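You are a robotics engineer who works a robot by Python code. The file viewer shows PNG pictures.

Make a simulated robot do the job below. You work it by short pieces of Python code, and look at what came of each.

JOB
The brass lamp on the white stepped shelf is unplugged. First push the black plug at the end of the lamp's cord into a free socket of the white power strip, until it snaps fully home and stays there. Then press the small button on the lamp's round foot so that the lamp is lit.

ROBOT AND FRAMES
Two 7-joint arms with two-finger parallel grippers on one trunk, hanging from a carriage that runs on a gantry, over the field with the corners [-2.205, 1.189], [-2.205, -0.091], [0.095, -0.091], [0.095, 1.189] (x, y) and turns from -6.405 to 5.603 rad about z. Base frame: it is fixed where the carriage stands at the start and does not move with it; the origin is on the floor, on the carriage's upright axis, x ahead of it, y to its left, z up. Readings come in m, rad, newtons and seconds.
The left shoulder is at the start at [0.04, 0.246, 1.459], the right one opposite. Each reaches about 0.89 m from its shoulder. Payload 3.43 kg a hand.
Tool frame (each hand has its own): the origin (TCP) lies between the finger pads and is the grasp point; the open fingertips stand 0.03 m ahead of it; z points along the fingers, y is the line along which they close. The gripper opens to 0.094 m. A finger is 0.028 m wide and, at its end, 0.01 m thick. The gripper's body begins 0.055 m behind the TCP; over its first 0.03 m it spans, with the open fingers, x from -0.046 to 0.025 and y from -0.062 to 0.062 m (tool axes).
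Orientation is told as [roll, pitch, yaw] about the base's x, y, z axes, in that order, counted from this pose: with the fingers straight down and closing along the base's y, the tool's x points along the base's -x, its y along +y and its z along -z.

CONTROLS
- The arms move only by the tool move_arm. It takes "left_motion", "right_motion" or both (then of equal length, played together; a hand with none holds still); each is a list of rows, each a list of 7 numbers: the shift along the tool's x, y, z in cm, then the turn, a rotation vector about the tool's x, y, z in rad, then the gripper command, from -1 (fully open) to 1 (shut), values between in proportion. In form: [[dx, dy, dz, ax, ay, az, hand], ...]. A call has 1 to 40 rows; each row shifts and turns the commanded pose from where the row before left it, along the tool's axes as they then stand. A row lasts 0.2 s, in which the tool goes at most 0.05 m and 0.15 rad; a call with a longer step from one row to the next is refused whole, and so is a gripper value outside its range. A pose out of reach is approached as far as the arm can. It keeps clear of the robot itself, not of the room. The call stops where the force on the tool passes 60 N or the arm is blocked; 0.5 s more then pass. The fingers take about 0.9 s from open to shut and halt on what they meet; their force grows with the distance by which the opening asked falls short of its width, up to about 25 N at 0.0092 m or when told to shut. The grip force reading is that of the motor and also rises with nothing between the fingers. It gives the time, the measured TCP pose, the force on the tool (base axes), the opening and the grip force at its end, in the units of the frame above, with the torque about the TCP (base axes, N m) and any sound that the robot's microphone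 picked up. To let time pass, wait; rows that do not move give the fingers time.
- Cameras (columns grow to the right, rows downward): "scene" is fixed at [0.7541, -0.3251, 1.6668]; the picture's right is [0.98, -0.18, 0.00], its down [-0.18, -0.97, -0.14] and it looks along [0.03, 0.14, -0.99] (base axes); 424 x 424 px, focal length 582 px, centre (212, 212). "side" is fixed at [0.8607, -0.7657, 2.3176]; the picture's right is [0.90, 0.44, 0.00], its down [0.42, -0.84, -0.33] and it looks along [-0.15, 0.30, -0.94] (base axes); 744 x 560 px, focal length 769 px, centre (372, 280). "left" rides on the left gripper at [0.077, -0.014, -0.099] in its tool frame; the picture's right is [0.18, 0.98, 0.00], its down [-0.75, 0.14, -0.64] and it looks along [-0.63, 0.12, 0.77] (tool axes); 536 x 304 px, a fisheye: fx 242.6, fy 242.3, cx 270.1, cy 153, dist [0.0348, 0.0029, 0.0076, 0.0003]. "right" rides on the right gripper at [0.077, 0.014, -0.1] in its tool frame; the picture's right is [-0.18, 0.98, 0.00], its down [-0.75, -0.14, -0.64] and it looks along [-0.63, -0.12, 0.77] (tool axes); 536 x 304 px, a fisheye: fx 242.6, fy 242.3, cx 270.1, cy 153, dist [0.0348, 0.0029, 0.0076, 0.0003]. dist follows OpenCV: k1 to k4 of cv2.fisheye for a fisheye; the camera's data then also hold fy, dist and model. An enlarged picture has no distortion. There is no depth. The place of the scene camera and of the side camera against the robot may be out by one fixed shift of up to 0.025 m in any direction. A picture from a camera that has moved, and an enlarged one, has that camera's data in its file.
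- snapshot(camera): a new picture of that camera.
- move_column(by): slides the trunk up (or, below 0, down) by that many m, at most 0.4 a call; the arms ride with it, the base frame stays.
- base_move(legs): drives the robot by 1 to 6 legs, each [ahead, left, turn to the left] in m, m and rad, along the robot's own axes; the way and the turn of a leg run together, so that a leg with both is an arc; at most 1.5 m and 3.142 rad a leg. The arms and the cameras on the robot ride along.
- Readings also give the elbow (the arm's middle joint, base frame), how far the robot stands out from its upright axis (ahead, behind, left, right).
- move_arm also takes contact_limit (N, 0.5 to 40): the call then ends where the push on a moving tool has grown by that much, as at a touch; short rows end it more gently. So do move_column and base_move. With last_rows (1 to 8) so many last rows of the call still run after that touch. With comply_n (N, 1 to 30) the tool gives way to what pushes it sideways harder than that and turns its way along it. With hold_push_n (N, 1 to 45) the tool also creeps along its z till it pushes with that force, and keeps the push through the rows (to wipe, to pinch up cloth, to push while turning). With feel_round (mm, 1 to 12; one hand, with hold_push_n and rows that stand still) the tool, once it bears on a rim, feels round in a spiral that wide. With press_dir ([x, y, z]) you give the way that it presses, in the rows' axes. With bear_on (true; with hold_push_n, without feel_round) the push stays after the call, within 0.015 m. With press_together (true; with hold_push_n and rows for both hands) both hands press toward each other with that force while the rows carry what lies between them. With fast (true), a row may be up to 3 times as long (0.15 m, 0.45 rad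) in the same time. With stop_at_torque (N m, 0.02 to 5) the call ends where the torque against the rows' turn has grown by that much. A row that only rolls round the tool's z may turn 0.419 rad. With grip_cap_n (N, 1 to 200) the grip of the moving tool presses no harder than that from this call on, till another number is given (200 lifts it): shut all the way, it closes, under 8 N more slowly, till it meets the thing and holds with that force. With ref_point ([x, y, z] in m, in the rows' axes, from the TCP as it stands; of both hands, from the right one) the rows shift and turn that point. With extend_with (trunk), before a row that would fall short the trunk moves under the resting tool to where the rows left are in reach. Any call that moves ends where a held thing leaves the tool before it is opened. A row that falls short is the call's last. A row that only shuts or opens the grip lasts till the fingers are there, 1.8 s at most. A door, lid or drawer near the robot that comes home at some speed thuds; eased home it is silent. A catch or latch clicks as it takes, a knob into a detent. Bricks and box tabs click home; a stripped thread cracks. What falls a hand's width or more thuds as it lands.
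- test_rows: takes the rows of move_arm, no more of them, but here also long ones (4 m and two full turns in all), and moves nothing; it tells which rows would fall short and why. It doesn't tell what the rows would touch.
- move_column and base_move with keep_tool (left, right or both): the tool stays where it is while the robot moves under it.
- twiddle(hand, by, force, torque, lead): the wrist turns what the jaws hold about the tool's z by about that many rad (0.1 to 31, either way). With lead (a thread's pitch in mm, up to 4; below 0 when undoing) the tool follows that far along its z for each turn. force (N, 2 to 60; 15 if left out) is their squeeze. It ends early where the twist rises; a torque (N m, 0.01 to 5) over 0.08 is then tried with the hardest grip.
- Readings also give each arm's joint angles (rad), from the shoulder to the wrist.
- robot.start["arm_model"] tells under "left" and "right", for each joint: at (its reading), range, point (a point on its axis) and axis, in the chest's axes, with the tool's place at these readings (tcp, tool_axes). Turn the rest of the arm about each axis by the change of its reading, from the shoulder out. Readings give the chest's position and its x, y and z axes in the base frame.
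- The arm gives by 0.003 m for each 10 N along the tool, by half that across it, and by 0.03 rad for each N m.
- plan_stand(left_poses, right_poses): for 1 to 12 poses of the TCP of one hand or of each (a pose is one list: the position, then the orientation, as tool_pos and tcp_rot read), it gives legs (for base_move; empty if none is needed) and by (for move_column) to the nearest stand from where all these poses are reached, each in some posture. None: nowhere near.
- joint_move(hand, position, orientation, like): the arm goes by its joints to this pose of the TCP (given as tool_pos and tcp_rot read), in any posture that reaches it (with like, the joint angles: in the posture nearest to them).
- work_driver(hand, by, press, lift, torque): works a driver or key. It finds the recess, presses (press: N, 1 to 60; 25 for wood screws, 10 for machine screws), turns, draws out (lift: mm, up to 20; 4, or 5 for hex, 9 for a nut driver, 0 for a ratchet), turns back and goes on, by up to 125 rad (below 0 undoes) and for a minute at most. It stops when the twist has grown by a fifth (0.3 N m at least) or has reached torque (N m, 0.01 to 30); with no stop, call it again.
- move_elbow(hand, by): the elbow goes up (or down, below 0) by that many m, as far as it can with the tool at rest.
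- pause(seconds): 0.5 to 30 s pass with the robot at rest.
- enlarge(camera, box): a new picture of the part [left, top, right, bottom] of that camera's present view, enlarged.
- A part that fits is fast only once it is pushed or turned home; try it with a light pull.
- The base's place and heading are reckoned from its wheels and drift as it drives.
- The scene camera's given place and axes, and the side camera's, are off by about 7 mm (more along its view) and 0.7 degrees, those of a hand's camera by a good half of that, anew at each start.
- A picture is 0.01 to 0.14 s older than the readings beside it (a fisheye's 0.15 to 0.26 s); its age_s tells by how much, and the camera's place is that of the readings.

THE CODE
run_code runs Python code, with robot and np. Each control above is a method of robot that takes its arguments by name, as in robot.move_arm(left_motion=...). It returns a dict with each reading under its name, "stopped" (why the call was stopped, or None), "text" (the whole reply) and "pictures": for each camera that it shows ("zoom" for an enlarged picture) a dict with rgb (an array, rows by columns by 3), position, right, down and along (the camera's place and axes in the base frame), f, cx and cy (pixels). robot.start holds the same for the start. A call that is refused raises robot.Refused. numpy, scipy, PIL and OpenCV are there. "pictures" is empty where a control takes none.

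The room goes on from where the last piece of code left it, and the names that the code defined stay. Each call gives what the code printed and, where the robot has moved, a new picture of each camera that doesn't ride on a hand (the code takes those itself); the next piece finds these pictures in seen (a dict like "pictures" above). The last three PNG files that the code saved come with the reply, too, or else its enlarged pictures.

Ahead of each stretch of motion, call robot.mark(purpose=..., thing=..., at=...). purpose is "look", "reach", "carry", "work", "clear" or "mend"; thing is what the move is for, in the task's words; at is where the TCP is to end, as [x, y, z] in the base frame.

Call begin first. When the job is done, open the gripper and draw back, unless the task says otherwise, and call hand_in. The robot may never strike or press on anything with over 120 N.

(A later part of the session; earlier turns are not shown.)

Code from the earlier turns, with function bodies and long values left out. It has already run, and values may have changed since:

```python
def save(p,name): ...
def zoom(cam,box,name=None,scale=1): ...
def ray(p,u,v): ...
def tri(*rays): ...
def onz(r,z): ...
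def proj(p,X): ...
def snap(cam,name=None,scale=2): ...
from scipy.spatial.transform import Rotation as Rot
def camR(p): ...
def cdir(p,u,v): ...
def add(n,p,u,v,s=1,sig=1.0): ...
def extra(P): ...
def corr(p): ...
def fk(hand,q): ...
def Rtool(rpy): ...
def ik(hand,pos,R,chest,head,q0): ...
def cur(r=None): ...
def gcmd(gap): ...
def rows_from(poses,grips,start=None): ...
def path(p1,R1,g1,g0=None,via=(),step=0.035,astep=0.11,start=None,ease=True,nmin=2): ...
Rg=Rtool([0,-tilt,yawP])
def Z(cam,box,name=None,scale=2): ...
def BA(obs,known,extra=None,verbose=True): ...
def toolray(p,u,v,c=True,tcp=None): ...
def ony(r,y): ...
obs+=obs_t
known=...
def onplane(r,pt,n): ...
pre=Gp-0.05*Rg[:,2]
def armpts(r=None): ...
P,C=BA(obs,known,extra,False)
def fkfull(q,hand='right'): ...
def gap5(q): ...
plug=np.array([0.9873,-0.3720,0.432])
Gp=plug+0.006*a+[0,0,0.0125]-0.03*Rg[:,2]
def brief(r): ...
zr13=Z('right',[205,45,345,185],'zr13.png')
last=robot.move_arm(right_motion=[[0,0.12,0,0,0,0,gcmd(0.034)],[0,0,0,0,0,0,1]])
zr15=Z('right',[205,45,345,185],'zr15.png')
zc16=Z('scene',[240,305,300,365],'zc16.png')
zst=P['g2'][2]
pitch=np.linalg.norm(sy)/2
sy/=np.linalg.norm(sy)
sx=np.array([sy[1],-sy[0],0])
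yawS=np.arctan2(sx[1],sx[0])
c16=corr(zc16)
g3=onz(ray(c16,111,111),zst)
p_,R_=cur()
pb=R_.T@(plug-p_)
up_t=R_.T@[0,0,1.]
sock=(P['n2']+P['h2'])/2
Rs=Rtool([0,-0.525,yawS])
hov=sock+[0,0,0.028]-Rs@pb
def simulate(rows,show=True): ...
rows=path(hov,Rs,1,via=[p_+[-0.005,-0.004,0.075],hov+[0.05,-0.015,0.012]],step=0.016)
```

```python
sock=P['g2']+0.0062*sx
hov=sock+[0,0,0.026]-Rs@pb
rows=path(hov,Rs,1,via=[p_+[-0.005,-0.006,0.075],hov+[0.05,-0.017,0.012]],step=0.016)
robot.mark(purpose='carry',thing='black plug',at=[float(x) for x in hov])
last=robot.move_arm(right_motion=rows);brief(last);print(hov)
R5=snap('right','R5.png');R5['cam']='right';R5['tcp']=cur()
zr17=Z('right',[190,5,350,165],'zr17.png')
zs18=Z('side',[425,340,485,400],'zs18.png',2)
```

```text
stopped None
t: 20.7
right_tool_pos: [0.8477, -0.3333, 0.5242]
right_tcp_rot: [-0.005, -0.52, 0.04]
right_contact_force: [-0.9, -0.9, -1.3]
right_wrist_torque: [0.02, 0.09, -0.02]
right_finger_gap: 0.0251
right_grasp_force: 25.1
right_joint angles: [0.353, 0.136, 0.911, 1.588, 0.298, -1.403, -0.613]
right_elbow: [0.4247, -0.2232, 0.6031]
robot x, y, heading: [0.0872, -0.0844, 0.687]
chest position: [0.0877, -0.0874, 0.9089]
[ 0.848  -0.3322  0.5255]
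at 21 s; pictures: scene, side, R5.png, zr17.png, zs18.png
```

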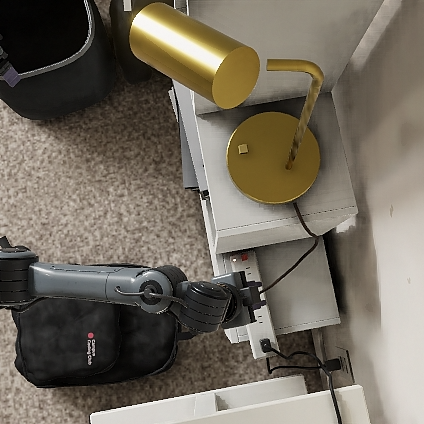

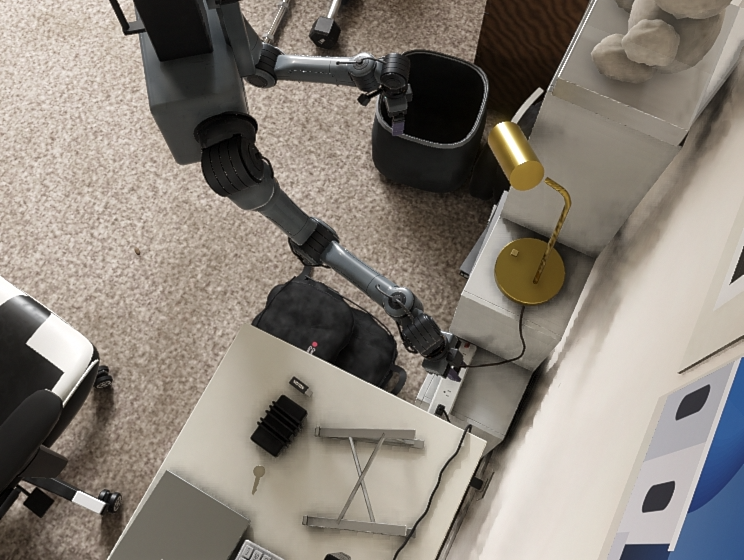

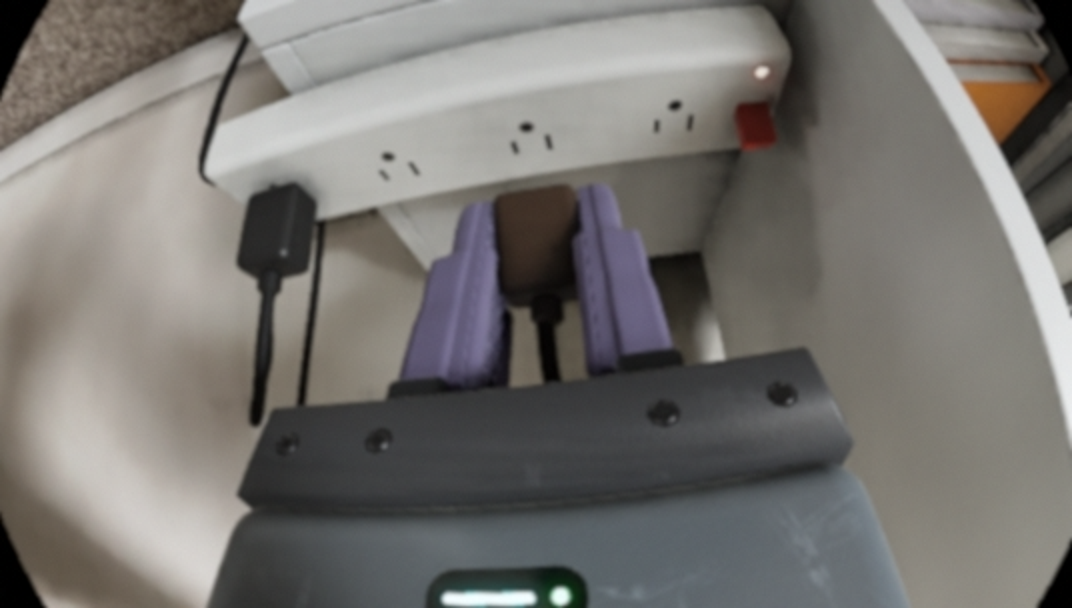

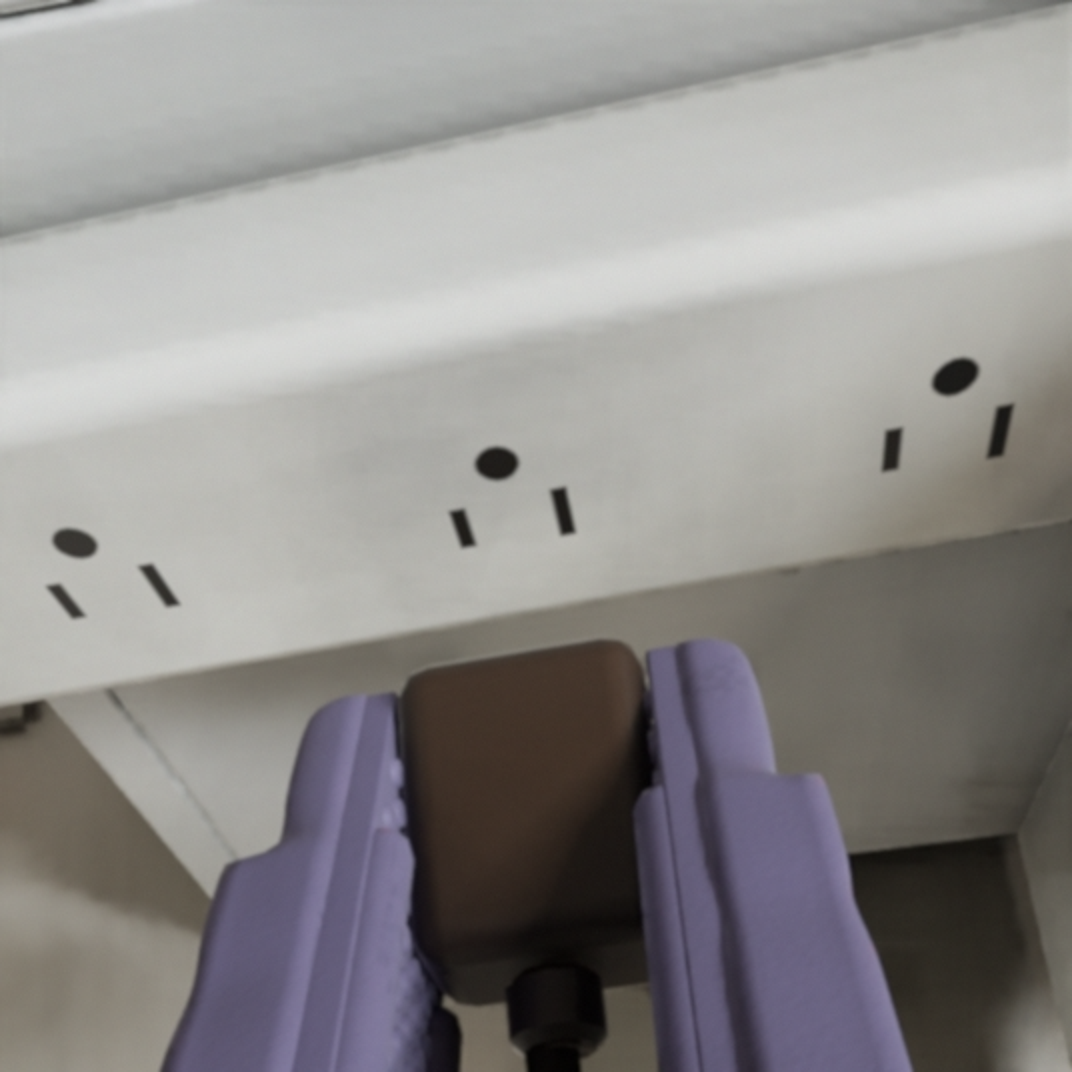

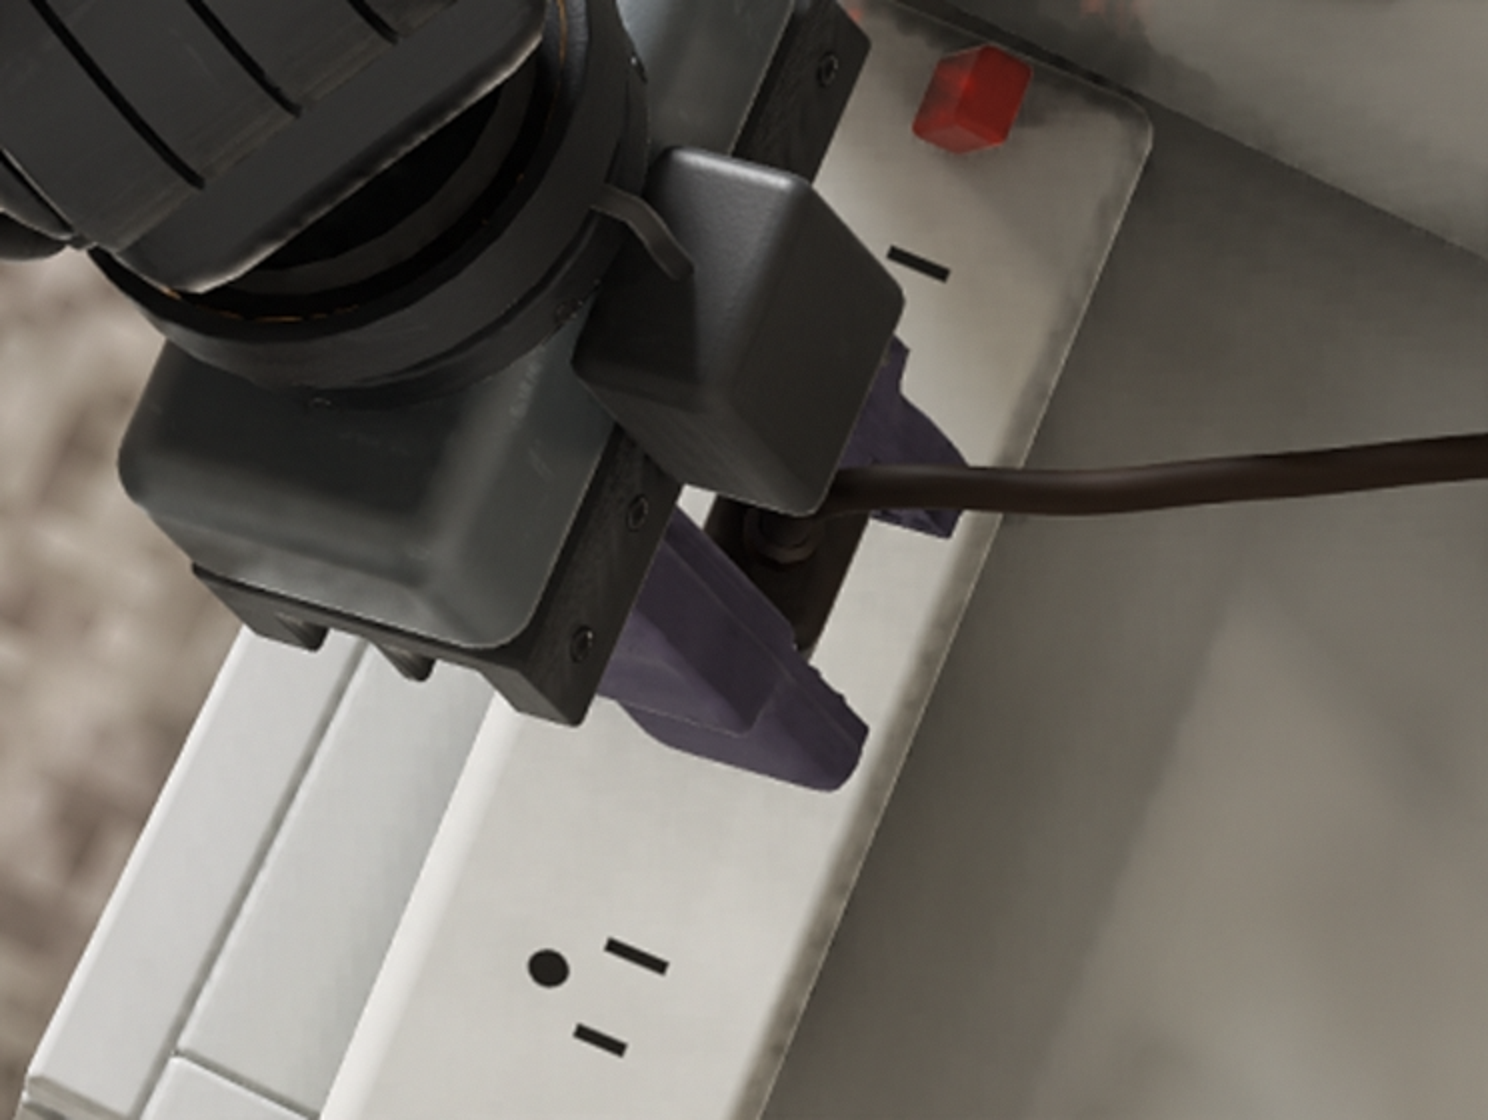

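```python
add('g1',zr17,955.5,376.5,2);add('g2',zr17,497,463,2);add('g3',zr17,75,543,2);add('n2',zr17,563.5,511,2);add('h2',zr17,462.5,528.5,2)
add('g3',zs18,548.5,968.5,2,1.5)
add('relief',zr13,545,897,2,3);add('stepwall',zr13,318,745,2,3)
add('relH',zr17,556,1043,2,4);add('relH',zs18,787,521,2,5)
add('tipP4',zr17,647,652,2,2);add('tipM4',zr17,398,693,2,2);add('tipP5',zs18,950,539,2,3);add('tipM5',zs18,868,728,2,3)
p_,R_=cur();h=0.0135
known['tipP4']=(p_+R_@[0.0138,h,0.0295],0.0007);known['tipM4']=(p_+R_@[0.0138,-h,0.0295],0.0007)
known['tipP5']=(p_+R_@[-0.0138,h,0.0295],0.0007);known['tipM5']=(p_+R_@[-0.0138,-h,0.0295],0.0007)
P,C=BA(obs,known,extra)
for n in('tipP4','tipM4','tipP5','tipM5','relH'): print(n,R_.T@(P[n]-p_))
pg,Rg_=zr15['tcp'];print('relief at grasp, tool',Rg_.T@(P['relief']-pg))
# same features at grasp and now, in the same picture coordinates
def conv(pa,pb_,u,v): return ((u/2-pa['cx'])/pa['f']*pb_['f']+pb_['cx'])*2,((v/2-pa['cy'])/pa['f']*pb_['f']+pb_['cy'])*2
for uv in [(470,411),(520,793),(520,890)]: print(uv,conv(zr15,zr17,*uv))
zr19=Z('right',[205,45,345,185],'zr19.png')
```

```text
button [ 0.8642 -0.1023  0.7618] +- [0.0014 0.0017 0.0035] [0.0, 0.1, 0.5]
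deskwall [ 0.9696 -0.499   0.7444] +- [0.0017 0.0017 0.0051] [0.2, 0.1, 0.6]
dot [ 0.4543 -0.3519  0.1517] +- [0.0019 0.0017 0.0053] [0.8, 0.5, 0.3, 0.3]
footfront [ 0.4104 -0.5483  0.0841] +- [0.0036 0.004  0.0135] [0.2, 0.2, 0.4]
g1 [ 0.8469 -0.2817  0.4638] +- [0.0006 0.0005 0.0007] [0.2, 0.3, 0.3, 0.6, 1.7, 0.3, 1.6, 0.5, 1.9]
g2 [ 0.849  -0.3323  0.4638] +- [0.0006 0.0004 0.0007] [0.3, 0.1, 0.1, 0.3, 2.1, 0.3, 0.2, 1.3]
g3 [ 0.851  -0.3827  0.4638] +- [0.0006 0.0005 0.0007] [0.1, 0.2, 0.2, 0.5, 2.6, 0.2, 1.3, 0.2]
h2 [ 0.8589 -0.338   0.4639] +- [0.0006 0.0004 0.0009] [2.2, 0.2, 0.1, 1.2]
led [ 0.8328 -0.254   0.4635] +- [0.0007 0.0005 0.0011] [0.3, 0.1, 0.8, 0.8, 0.0, 1.8]
midinfront [ 0.8031 -0.0244  0.7347] +- [0.0019 0.0025 0.0037] [0.6, 0.6]
midinwall [ 1.0316 -0.0268  0.7355] +- [0.0023 0.0024 0.0037] [0.5, 0.6]
midseamfront [ 0.7982 -0.2219  0.7349] +- [0.0015 0.0013 0.0023] [0.9, 0.5, 0.8]
midwall [ 1.0288 -0.2351  0.7355] +- [0.0024 0.0015 0.0024] [0.2, 0.6, 0.6]
n2 [ 0.8586 -0.3257  0.4639] +- [0.0006 0.0004 0.0009] [2.1, 0.1, 0.3, 1.2]
relH [ 0.8551 -0.3326  0.5319] +- [0.0014 0.0008 0.0011] [0.2, 0.3]
relief [ 0.986  -0.3724  0.4776] +- [0.0008 0.0006 0.0008] [3.9, 2.0, 0.9, 1.0, 0.1, 2.0]
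rodbend [ 0.9044 -0.1397  1.143 ] +- [0.0044 0.007  0.0152] [0.0, 0.0]
rodend [ 0.8597 -0.1263  1.1467] +- [0.0029 0.0052 0.01  ] [0.0, 0.0]
rodfoot [ 0.9298 -0.1452  0.7606] +- [0.0017 0.0015 0.0028] [0.2, 0.2, 0.4]
seam [ 0.8114 -0.4079  0.4328] +- [0.0008 0.0007 0.0013] [1.2, 0.4, 0.5, 0.3, 1.2, 0.2]
seamwall [ 1.0268 -0.4106  0.433 ] +- [0.0011 0.0008 0.0011] [1.1, 3.8, 0.3, 1.4]
shadeback [ 0.8285 -0.1325  1.1447] +- [0.0028 0.0055 0.011 ] [0.1, 0.2]
stepwall [ 1.0263 -0.4222  0.4348] +- [0.0013 0.0009 0.0011] [0.3, 2.0, 0.7, 3.2, 1.7, 0.5, 2.3]
tipM [ 0.781  -0.3579  0.5406] +- [0.0007 0.0006 0.0007] [1.4]
tipM2 [ 0.8035 -0.3669  0.5549] +- [0.0007 0.0007 0.001 ] [0.3, 0.2]
tipM3 [ 0.9509 -0.3859  0.481 ] +- [0.0006 0.0007 0.0006] [1.0]
tipM4 [ 0.8508 -0.3461  0.4915] +- [0.0006 0.0005 0.0006] [0.8]
tipM5 [ 0.875  -0.3458  0.5055] +- [0.0006 0.0006 0.0007] [0.4]
tipP [ 0.8038 -0.3009  0.541 ] +- [0.0006 0.0006 0.0006] [1.1]
tipP2 [ 0.8272 -0.3097  0.555 ] +- [0.0007 0.0007 0.001 ] [0.8, 0.7]
tipP3 [ 0.9704 -0.3384  0.4815] +- [0.0007 0.0005 0.0007] [0.9]
tipP4 [ 0.8498 -0.319   0.4916] +- [0.0006 0.0006 0.0006] [0.9]
tipP5 [ 0.8743 -0.3187  0.5054] +- [0.0006 0.0006 0.0007] [0.8]
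{'scene': array([ 0.0045, -0.004 ,  0.0003,  0.0151,  0.0068,  0.0084]), 'side': array([-0.0072,  0.0029, -0.0007, -0.001 , -0.0011,  0.0085]), 'left': array([-0.0017, -0.0013, -0.0033,  0.0037, -0.0083,  0.0037]), 'right': array([-0.0004,  0.0019, -0.0073, -0.0023, -0.0029,  0.0038]), 'sh': array([ 0.0038, -0.0144, -0.0014]), 'dr': array([-0.0021,  0.0035,  0.0049])}
tipP4 [0.0138 0.0144 0.0295]
tipM4 [ 0.014  -0.0128  0.0297]
tipP5 [-0.0142  0.0137  0.0297]
tipM5 [-0.014  -0.0134  0.0296]
relH [-0.0103  0.0004 -0.003 ]
relief at grasp, tool [-0.0094 -0.0017 -0.0027]
(470, 411) (515.1838117647059, 650.5443764705882)
(520, 793) (556.0544, 962.7956705882352)
(520, 890) (556.0544, 1042.0846117647059)
at 21 s; pictures: zr19.png
```

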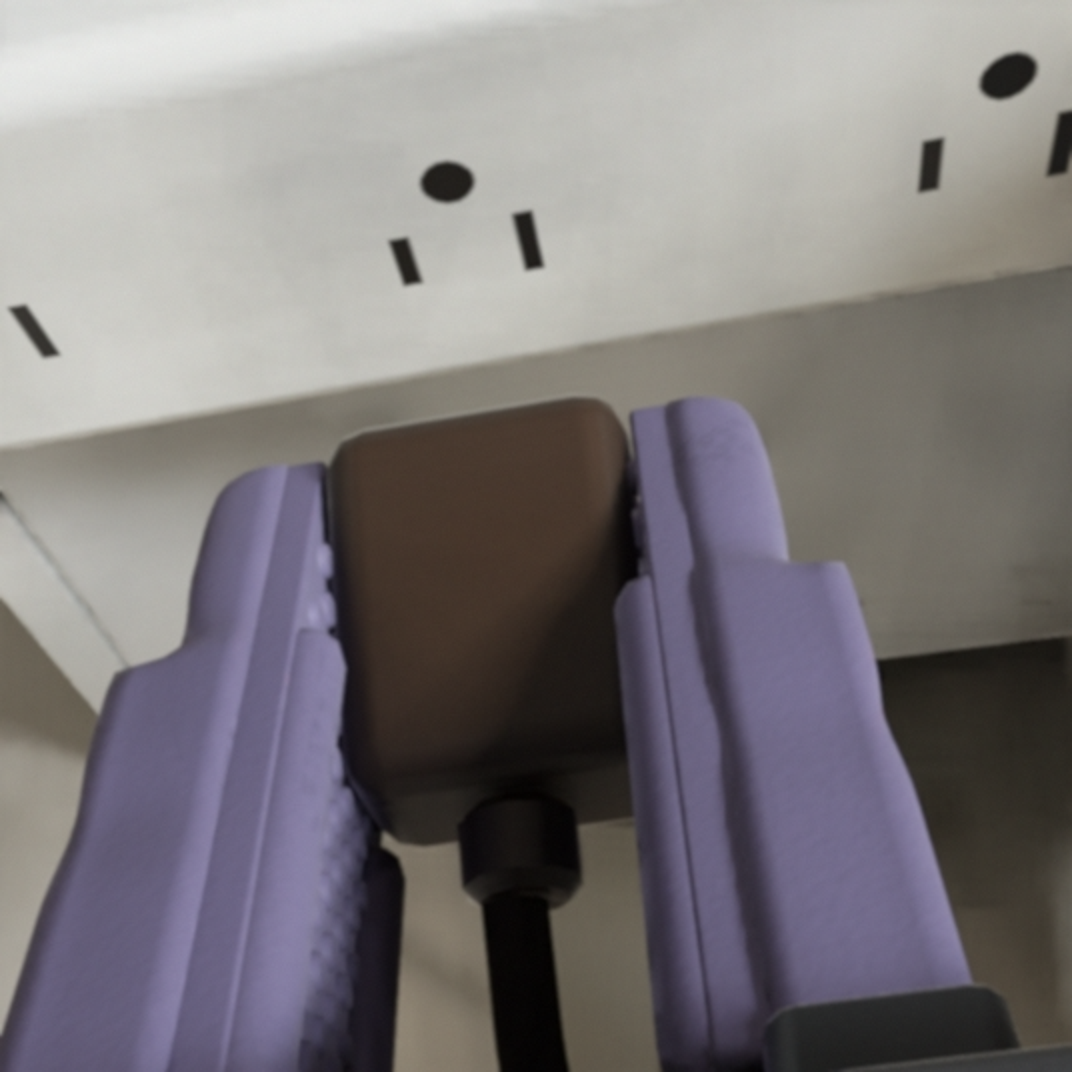

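```python
p_,R_=cur()
Rs=Rtool([0.0,-0.525,0.041])
dz=[0.004,0.009,0.014,0.018,0.021,0.023,0.0245,0.026,0.0275,0.029,0.0305]
base=p_+R_@pb+[0,0.0005,0]-Rs@pb
rows=rows_from([(base-[0,0,d],Rs) for d in dz],[1]*len(dz))
robot.mark(purpose='work',thing='black plug into a free socket of the white power strip',at=[float(x) for x in base-[0,0,0.026]])
last=robot.move_arm(right_motion=rows,contact_limit=6);brief(last)
zr20=Z('right',[205,45,345,185],'zr20.png')
zr21=Z('right',[90,40,400,200],'zr21.png')
zs22=Z('side',[425,350,485,420],'zs22.png',2)
```

```text
stopped stopped in row 11 (right hand): the force on the tool changed by as much as was asked; the commanded pose now lies on the row's line, as far along as the tool got
t: 23.5
right_tool_pos: [0.8471, -0.3339, 0.4972]
right_tcp_rot: [0.002, -0.53, 0.047]
right_contact_force: [1.3, -0.9, 0.3]
right_wrist_torque: [-0.06, 0.02, -0.02]
right_finger_gap: 0.0251
right_grasp_force: 25.4
right_joint angles: [0.368, 0.098, 0.97, 1.55, 0.255, -1.332, -0.639]
right_elbow: [0.4174, -0.211, 0.6025]
robot x, y, heading: [0.0872, -0.0844, 0.687]
chest position: [0.0878, -0.0874, 0.9089]
stopped in row 11 (right hand): the force on the tool changed by as much as was asked; the commanded pose now lies on the row's line, as far along as the tool got
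at 23 s; pictures: scene, side, zr20.png, zr21.png, zs22.png
```

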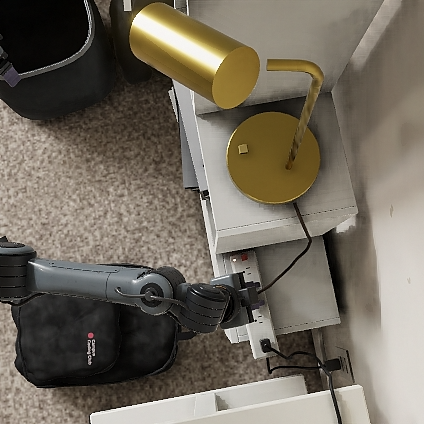

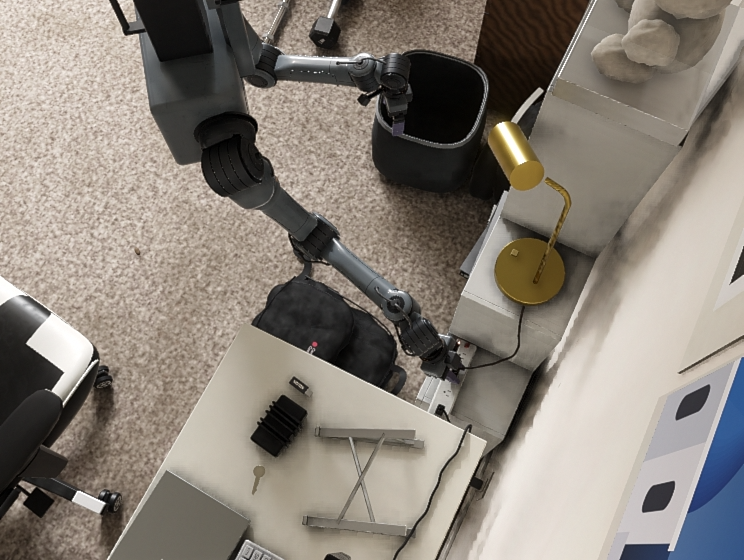

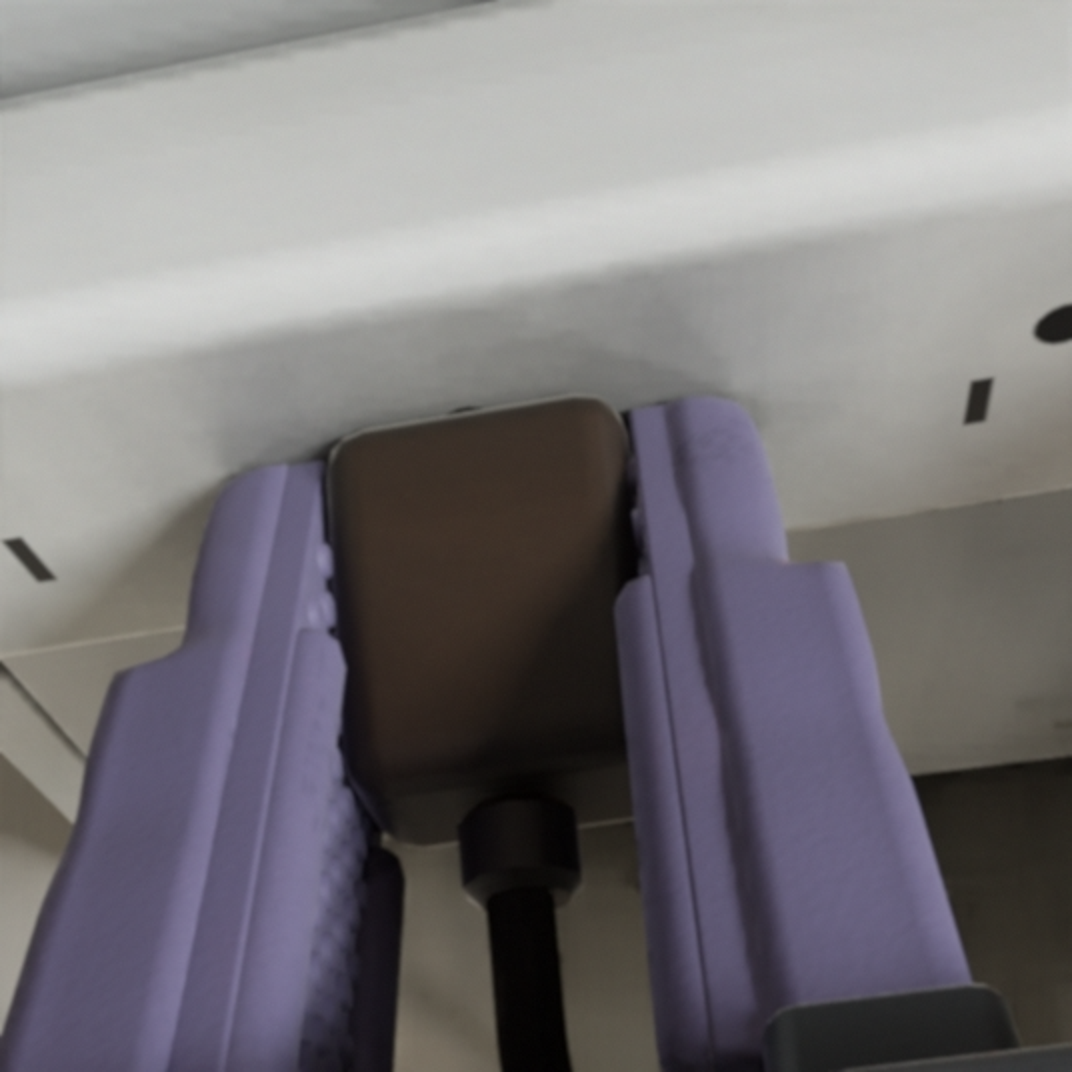

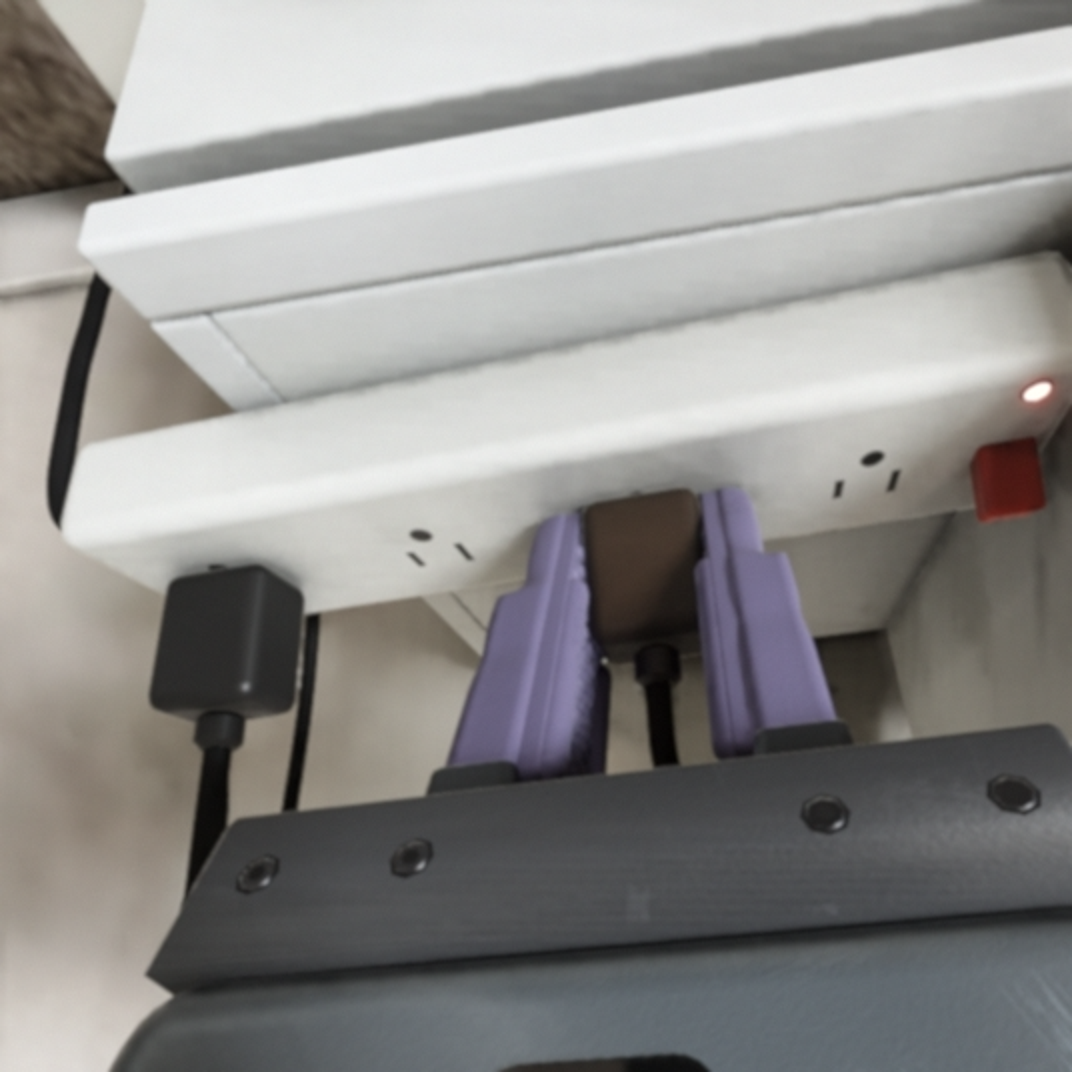

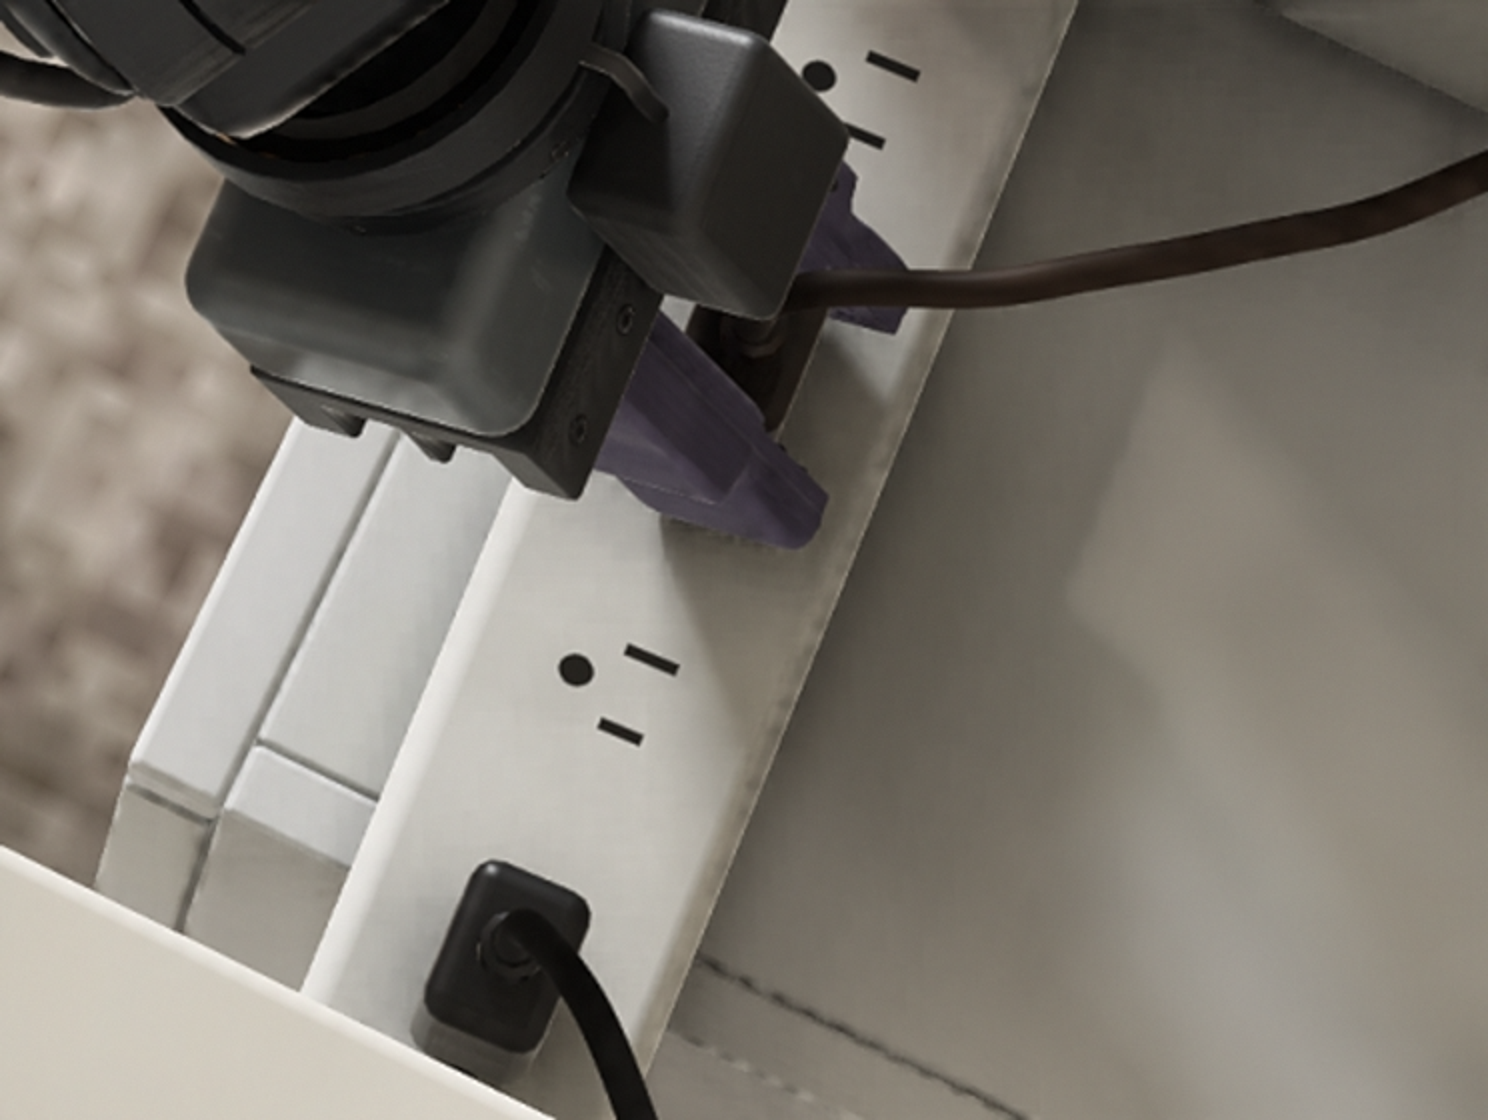

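```python
ptouch=cur()[0]
robot.mark(purpose='work',thing='black plug into a free socket of the white power strip',at=[float(x) for x in ptouch-[0,0,0.002]])
last=robot.move_arm(right_motion=[[0,0,0,0,0,0,1]]*3,hold_push_n=22,press_dir=[0.45,0,0.893]);brief(last)
zr23=Z('right',[205,45,345,185],'zr23.png')
zr24=Z('right',[90,40,400,200],'zr24.png')
```

```text
stopped None
t: 24.4
right_tool_pos: [0.8487, -0.3334, 0.4987]
right_tcp_rot: [0.002, -0.533, 0.046]
right_contact_force: [-4.3, 1.9, 19.8]
right_mean force: [-4.35, 1.65, 14.42]
right_wrist_torque: [0.02, 0.17, -0.06]
right_finger_gap: 0.0251
right_grasp_force: 25.0
right_joint angles: [0.368, 0.098, 0.976, 1.546, 0.251, -1.325, -0.639]
right_elbow: [0.4174, -0.211, 0.6025]
robot x, y, heading: [0.0873, -0.0844, 0.687]
chest position: [0.089, -0.0879, 0.9098]
at 24 s; pictures: scene, side, zr23.png, zr24.png
```

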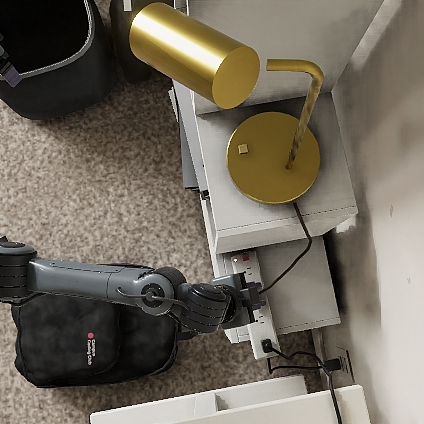

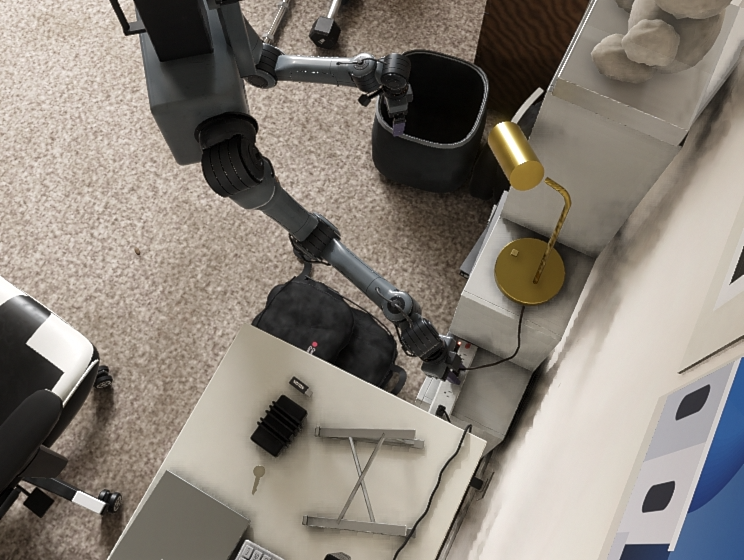

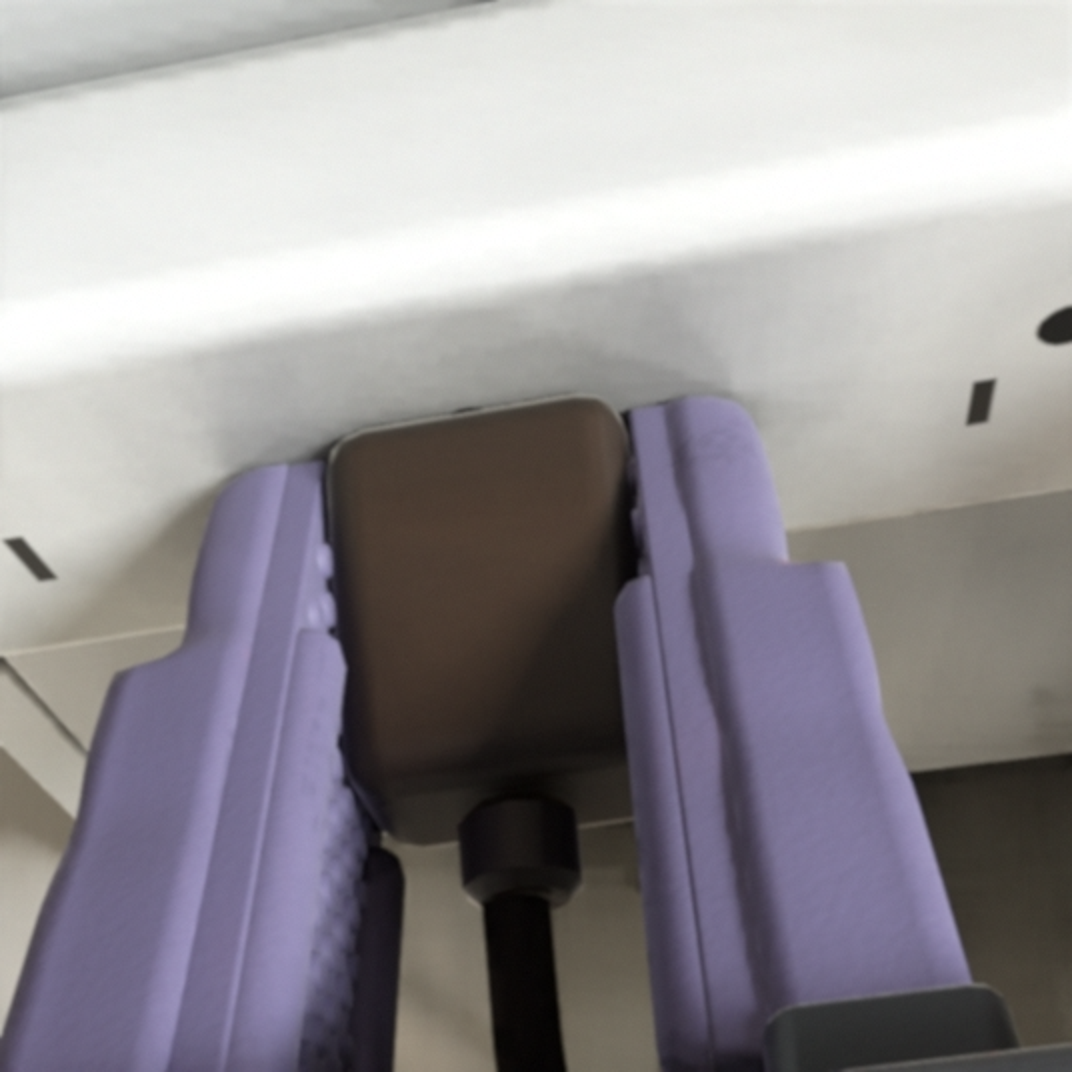

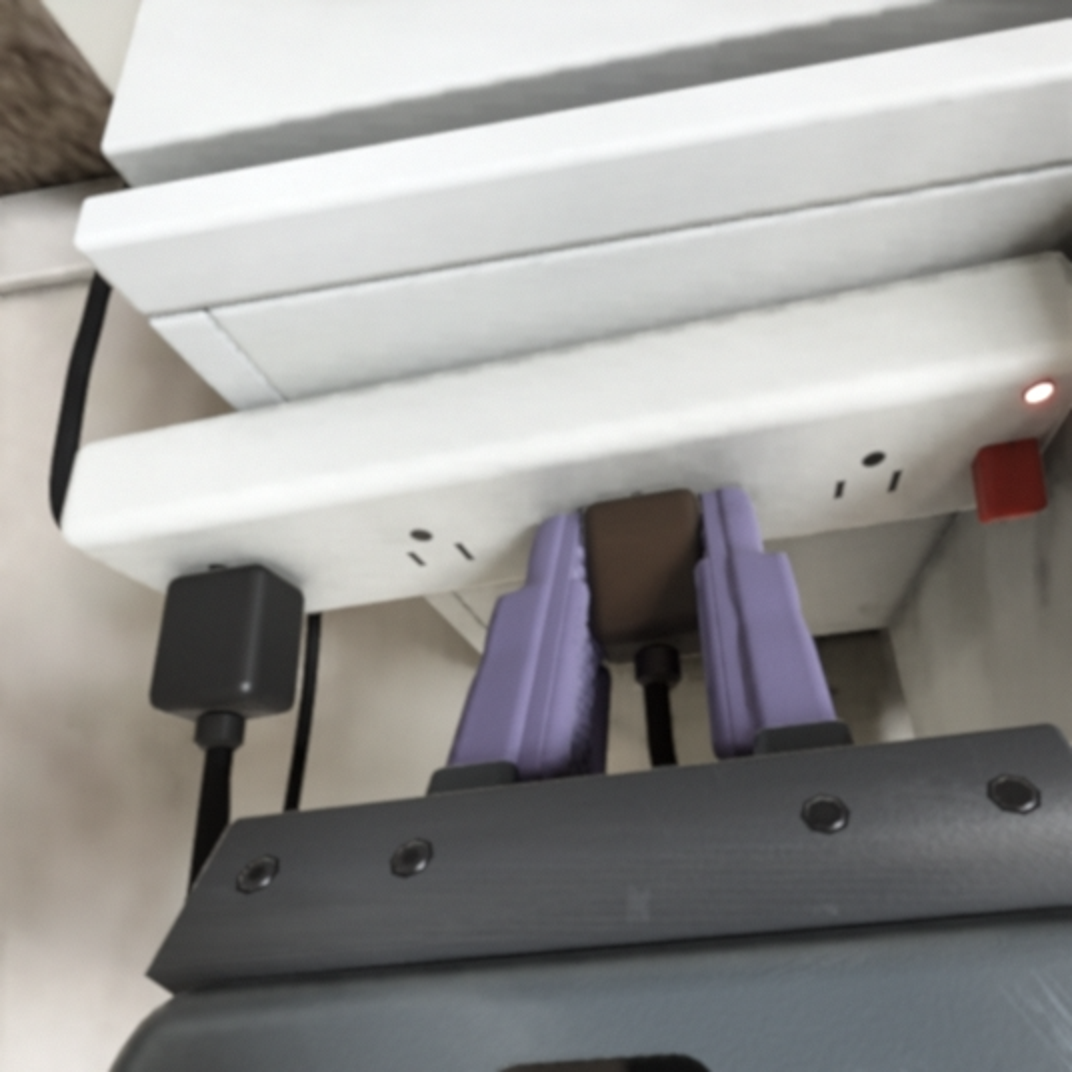

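```python
print([l for l in last['text'].split('\n') if 'sound' in l or 'click' in l or 'hear' in l], list(last.keys()))
robot.mark(purpose='work',thing='black plug (light pull to check that it holds)',at=[float(x) for x in ptouch+[0,0,0.003]])
u=-np.array([0.47,0,0.883])
last=robot.move_arm(right_motion=[[*(u*0.22),0,0,0,1]]*2);brief(last)
need=ptouch[2]+0.003-cur()[0][2]+max(0,last['right_contact_force'][2])*0.00028
print('need',need)
if need>0.0012:
    last=robot.move_arm(right_motion=[[*(u*need*50),0,0,0,1]]*2);brief(last)
zr25=Z('right',[205,45,345,185],'zr25.png')
zr26=Z('right',[90,40,400,200],'zr26.png')
```

```text
[] ['stopped', 'text', 't', 'left_tool_pos', 'left_tcp_rot', 'left_contact_force', 'left_mean force', 'left_wrist_torque', 'left_finger_gap', 'left_grasp_force', 'left_joint angles', 'left_elbow', 'right_tool_pos', 'right_tcp_rot', 'right_contact_force', 'right_mean force', 'right_wrist_torque', 'right_finger_gap', 'right_grasp_force', 'right_joint angles', 'right_elbow', "right joints allow a turn about the tool's z of", 'trunk travel left (down, up)', 'robot x, y, heading', 'stands out', 'chest position', 'chest axes', 'pictures']
stopped None
t: 25.1
right_tool_pos: [0.8488, -0.3334, 0.4987]
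right_tcp_rot: [0.0, -0.533, 0.046]
right_contact_force: [0.6, -0.7, 11.4]
right_wrist_torque: [-0.02, 0.1, -0.03]
right_finger_gap: 0.0251
right_grasp_force: 25.1
right_joint angles: [0.368, 0.098, 0.974, 1.546, 0.251, -1.325, -0.637]
right_elbow: [0.417, -0.2095, 0.6045]
robot x, y, heading: [0.0873, -0.0844, 0.687]
chest position: [0.0887, -0.088, 0.9096]
need 0.004692000000000002
stopped None
t: 25.8
right_tool_pos: [0.8475, -0.3348, 0.4985]
right_tcp_rot: [0.002, -0.531, 0.046]
right_contact_force: [1.7, 0.0, 2.2]
right_wrist_torque: [-0.02, 0.02, 0.03]
right_finger_gap: 0.0251
right_grasp_force: 24.5
right_joint angles: [0.368, 0.099, 0.974, 1.548, 0.25, -1.33, -0.637]
right_elbow: [0.417, -0.2095, 0.6045]
robot x, y, heading: [0.0872, -0.0844, 0.687]
chest position: [0.087, -0.089, 0.9093]
at 26 s; pictures: scene, side, zr25.png, zr26.png
```

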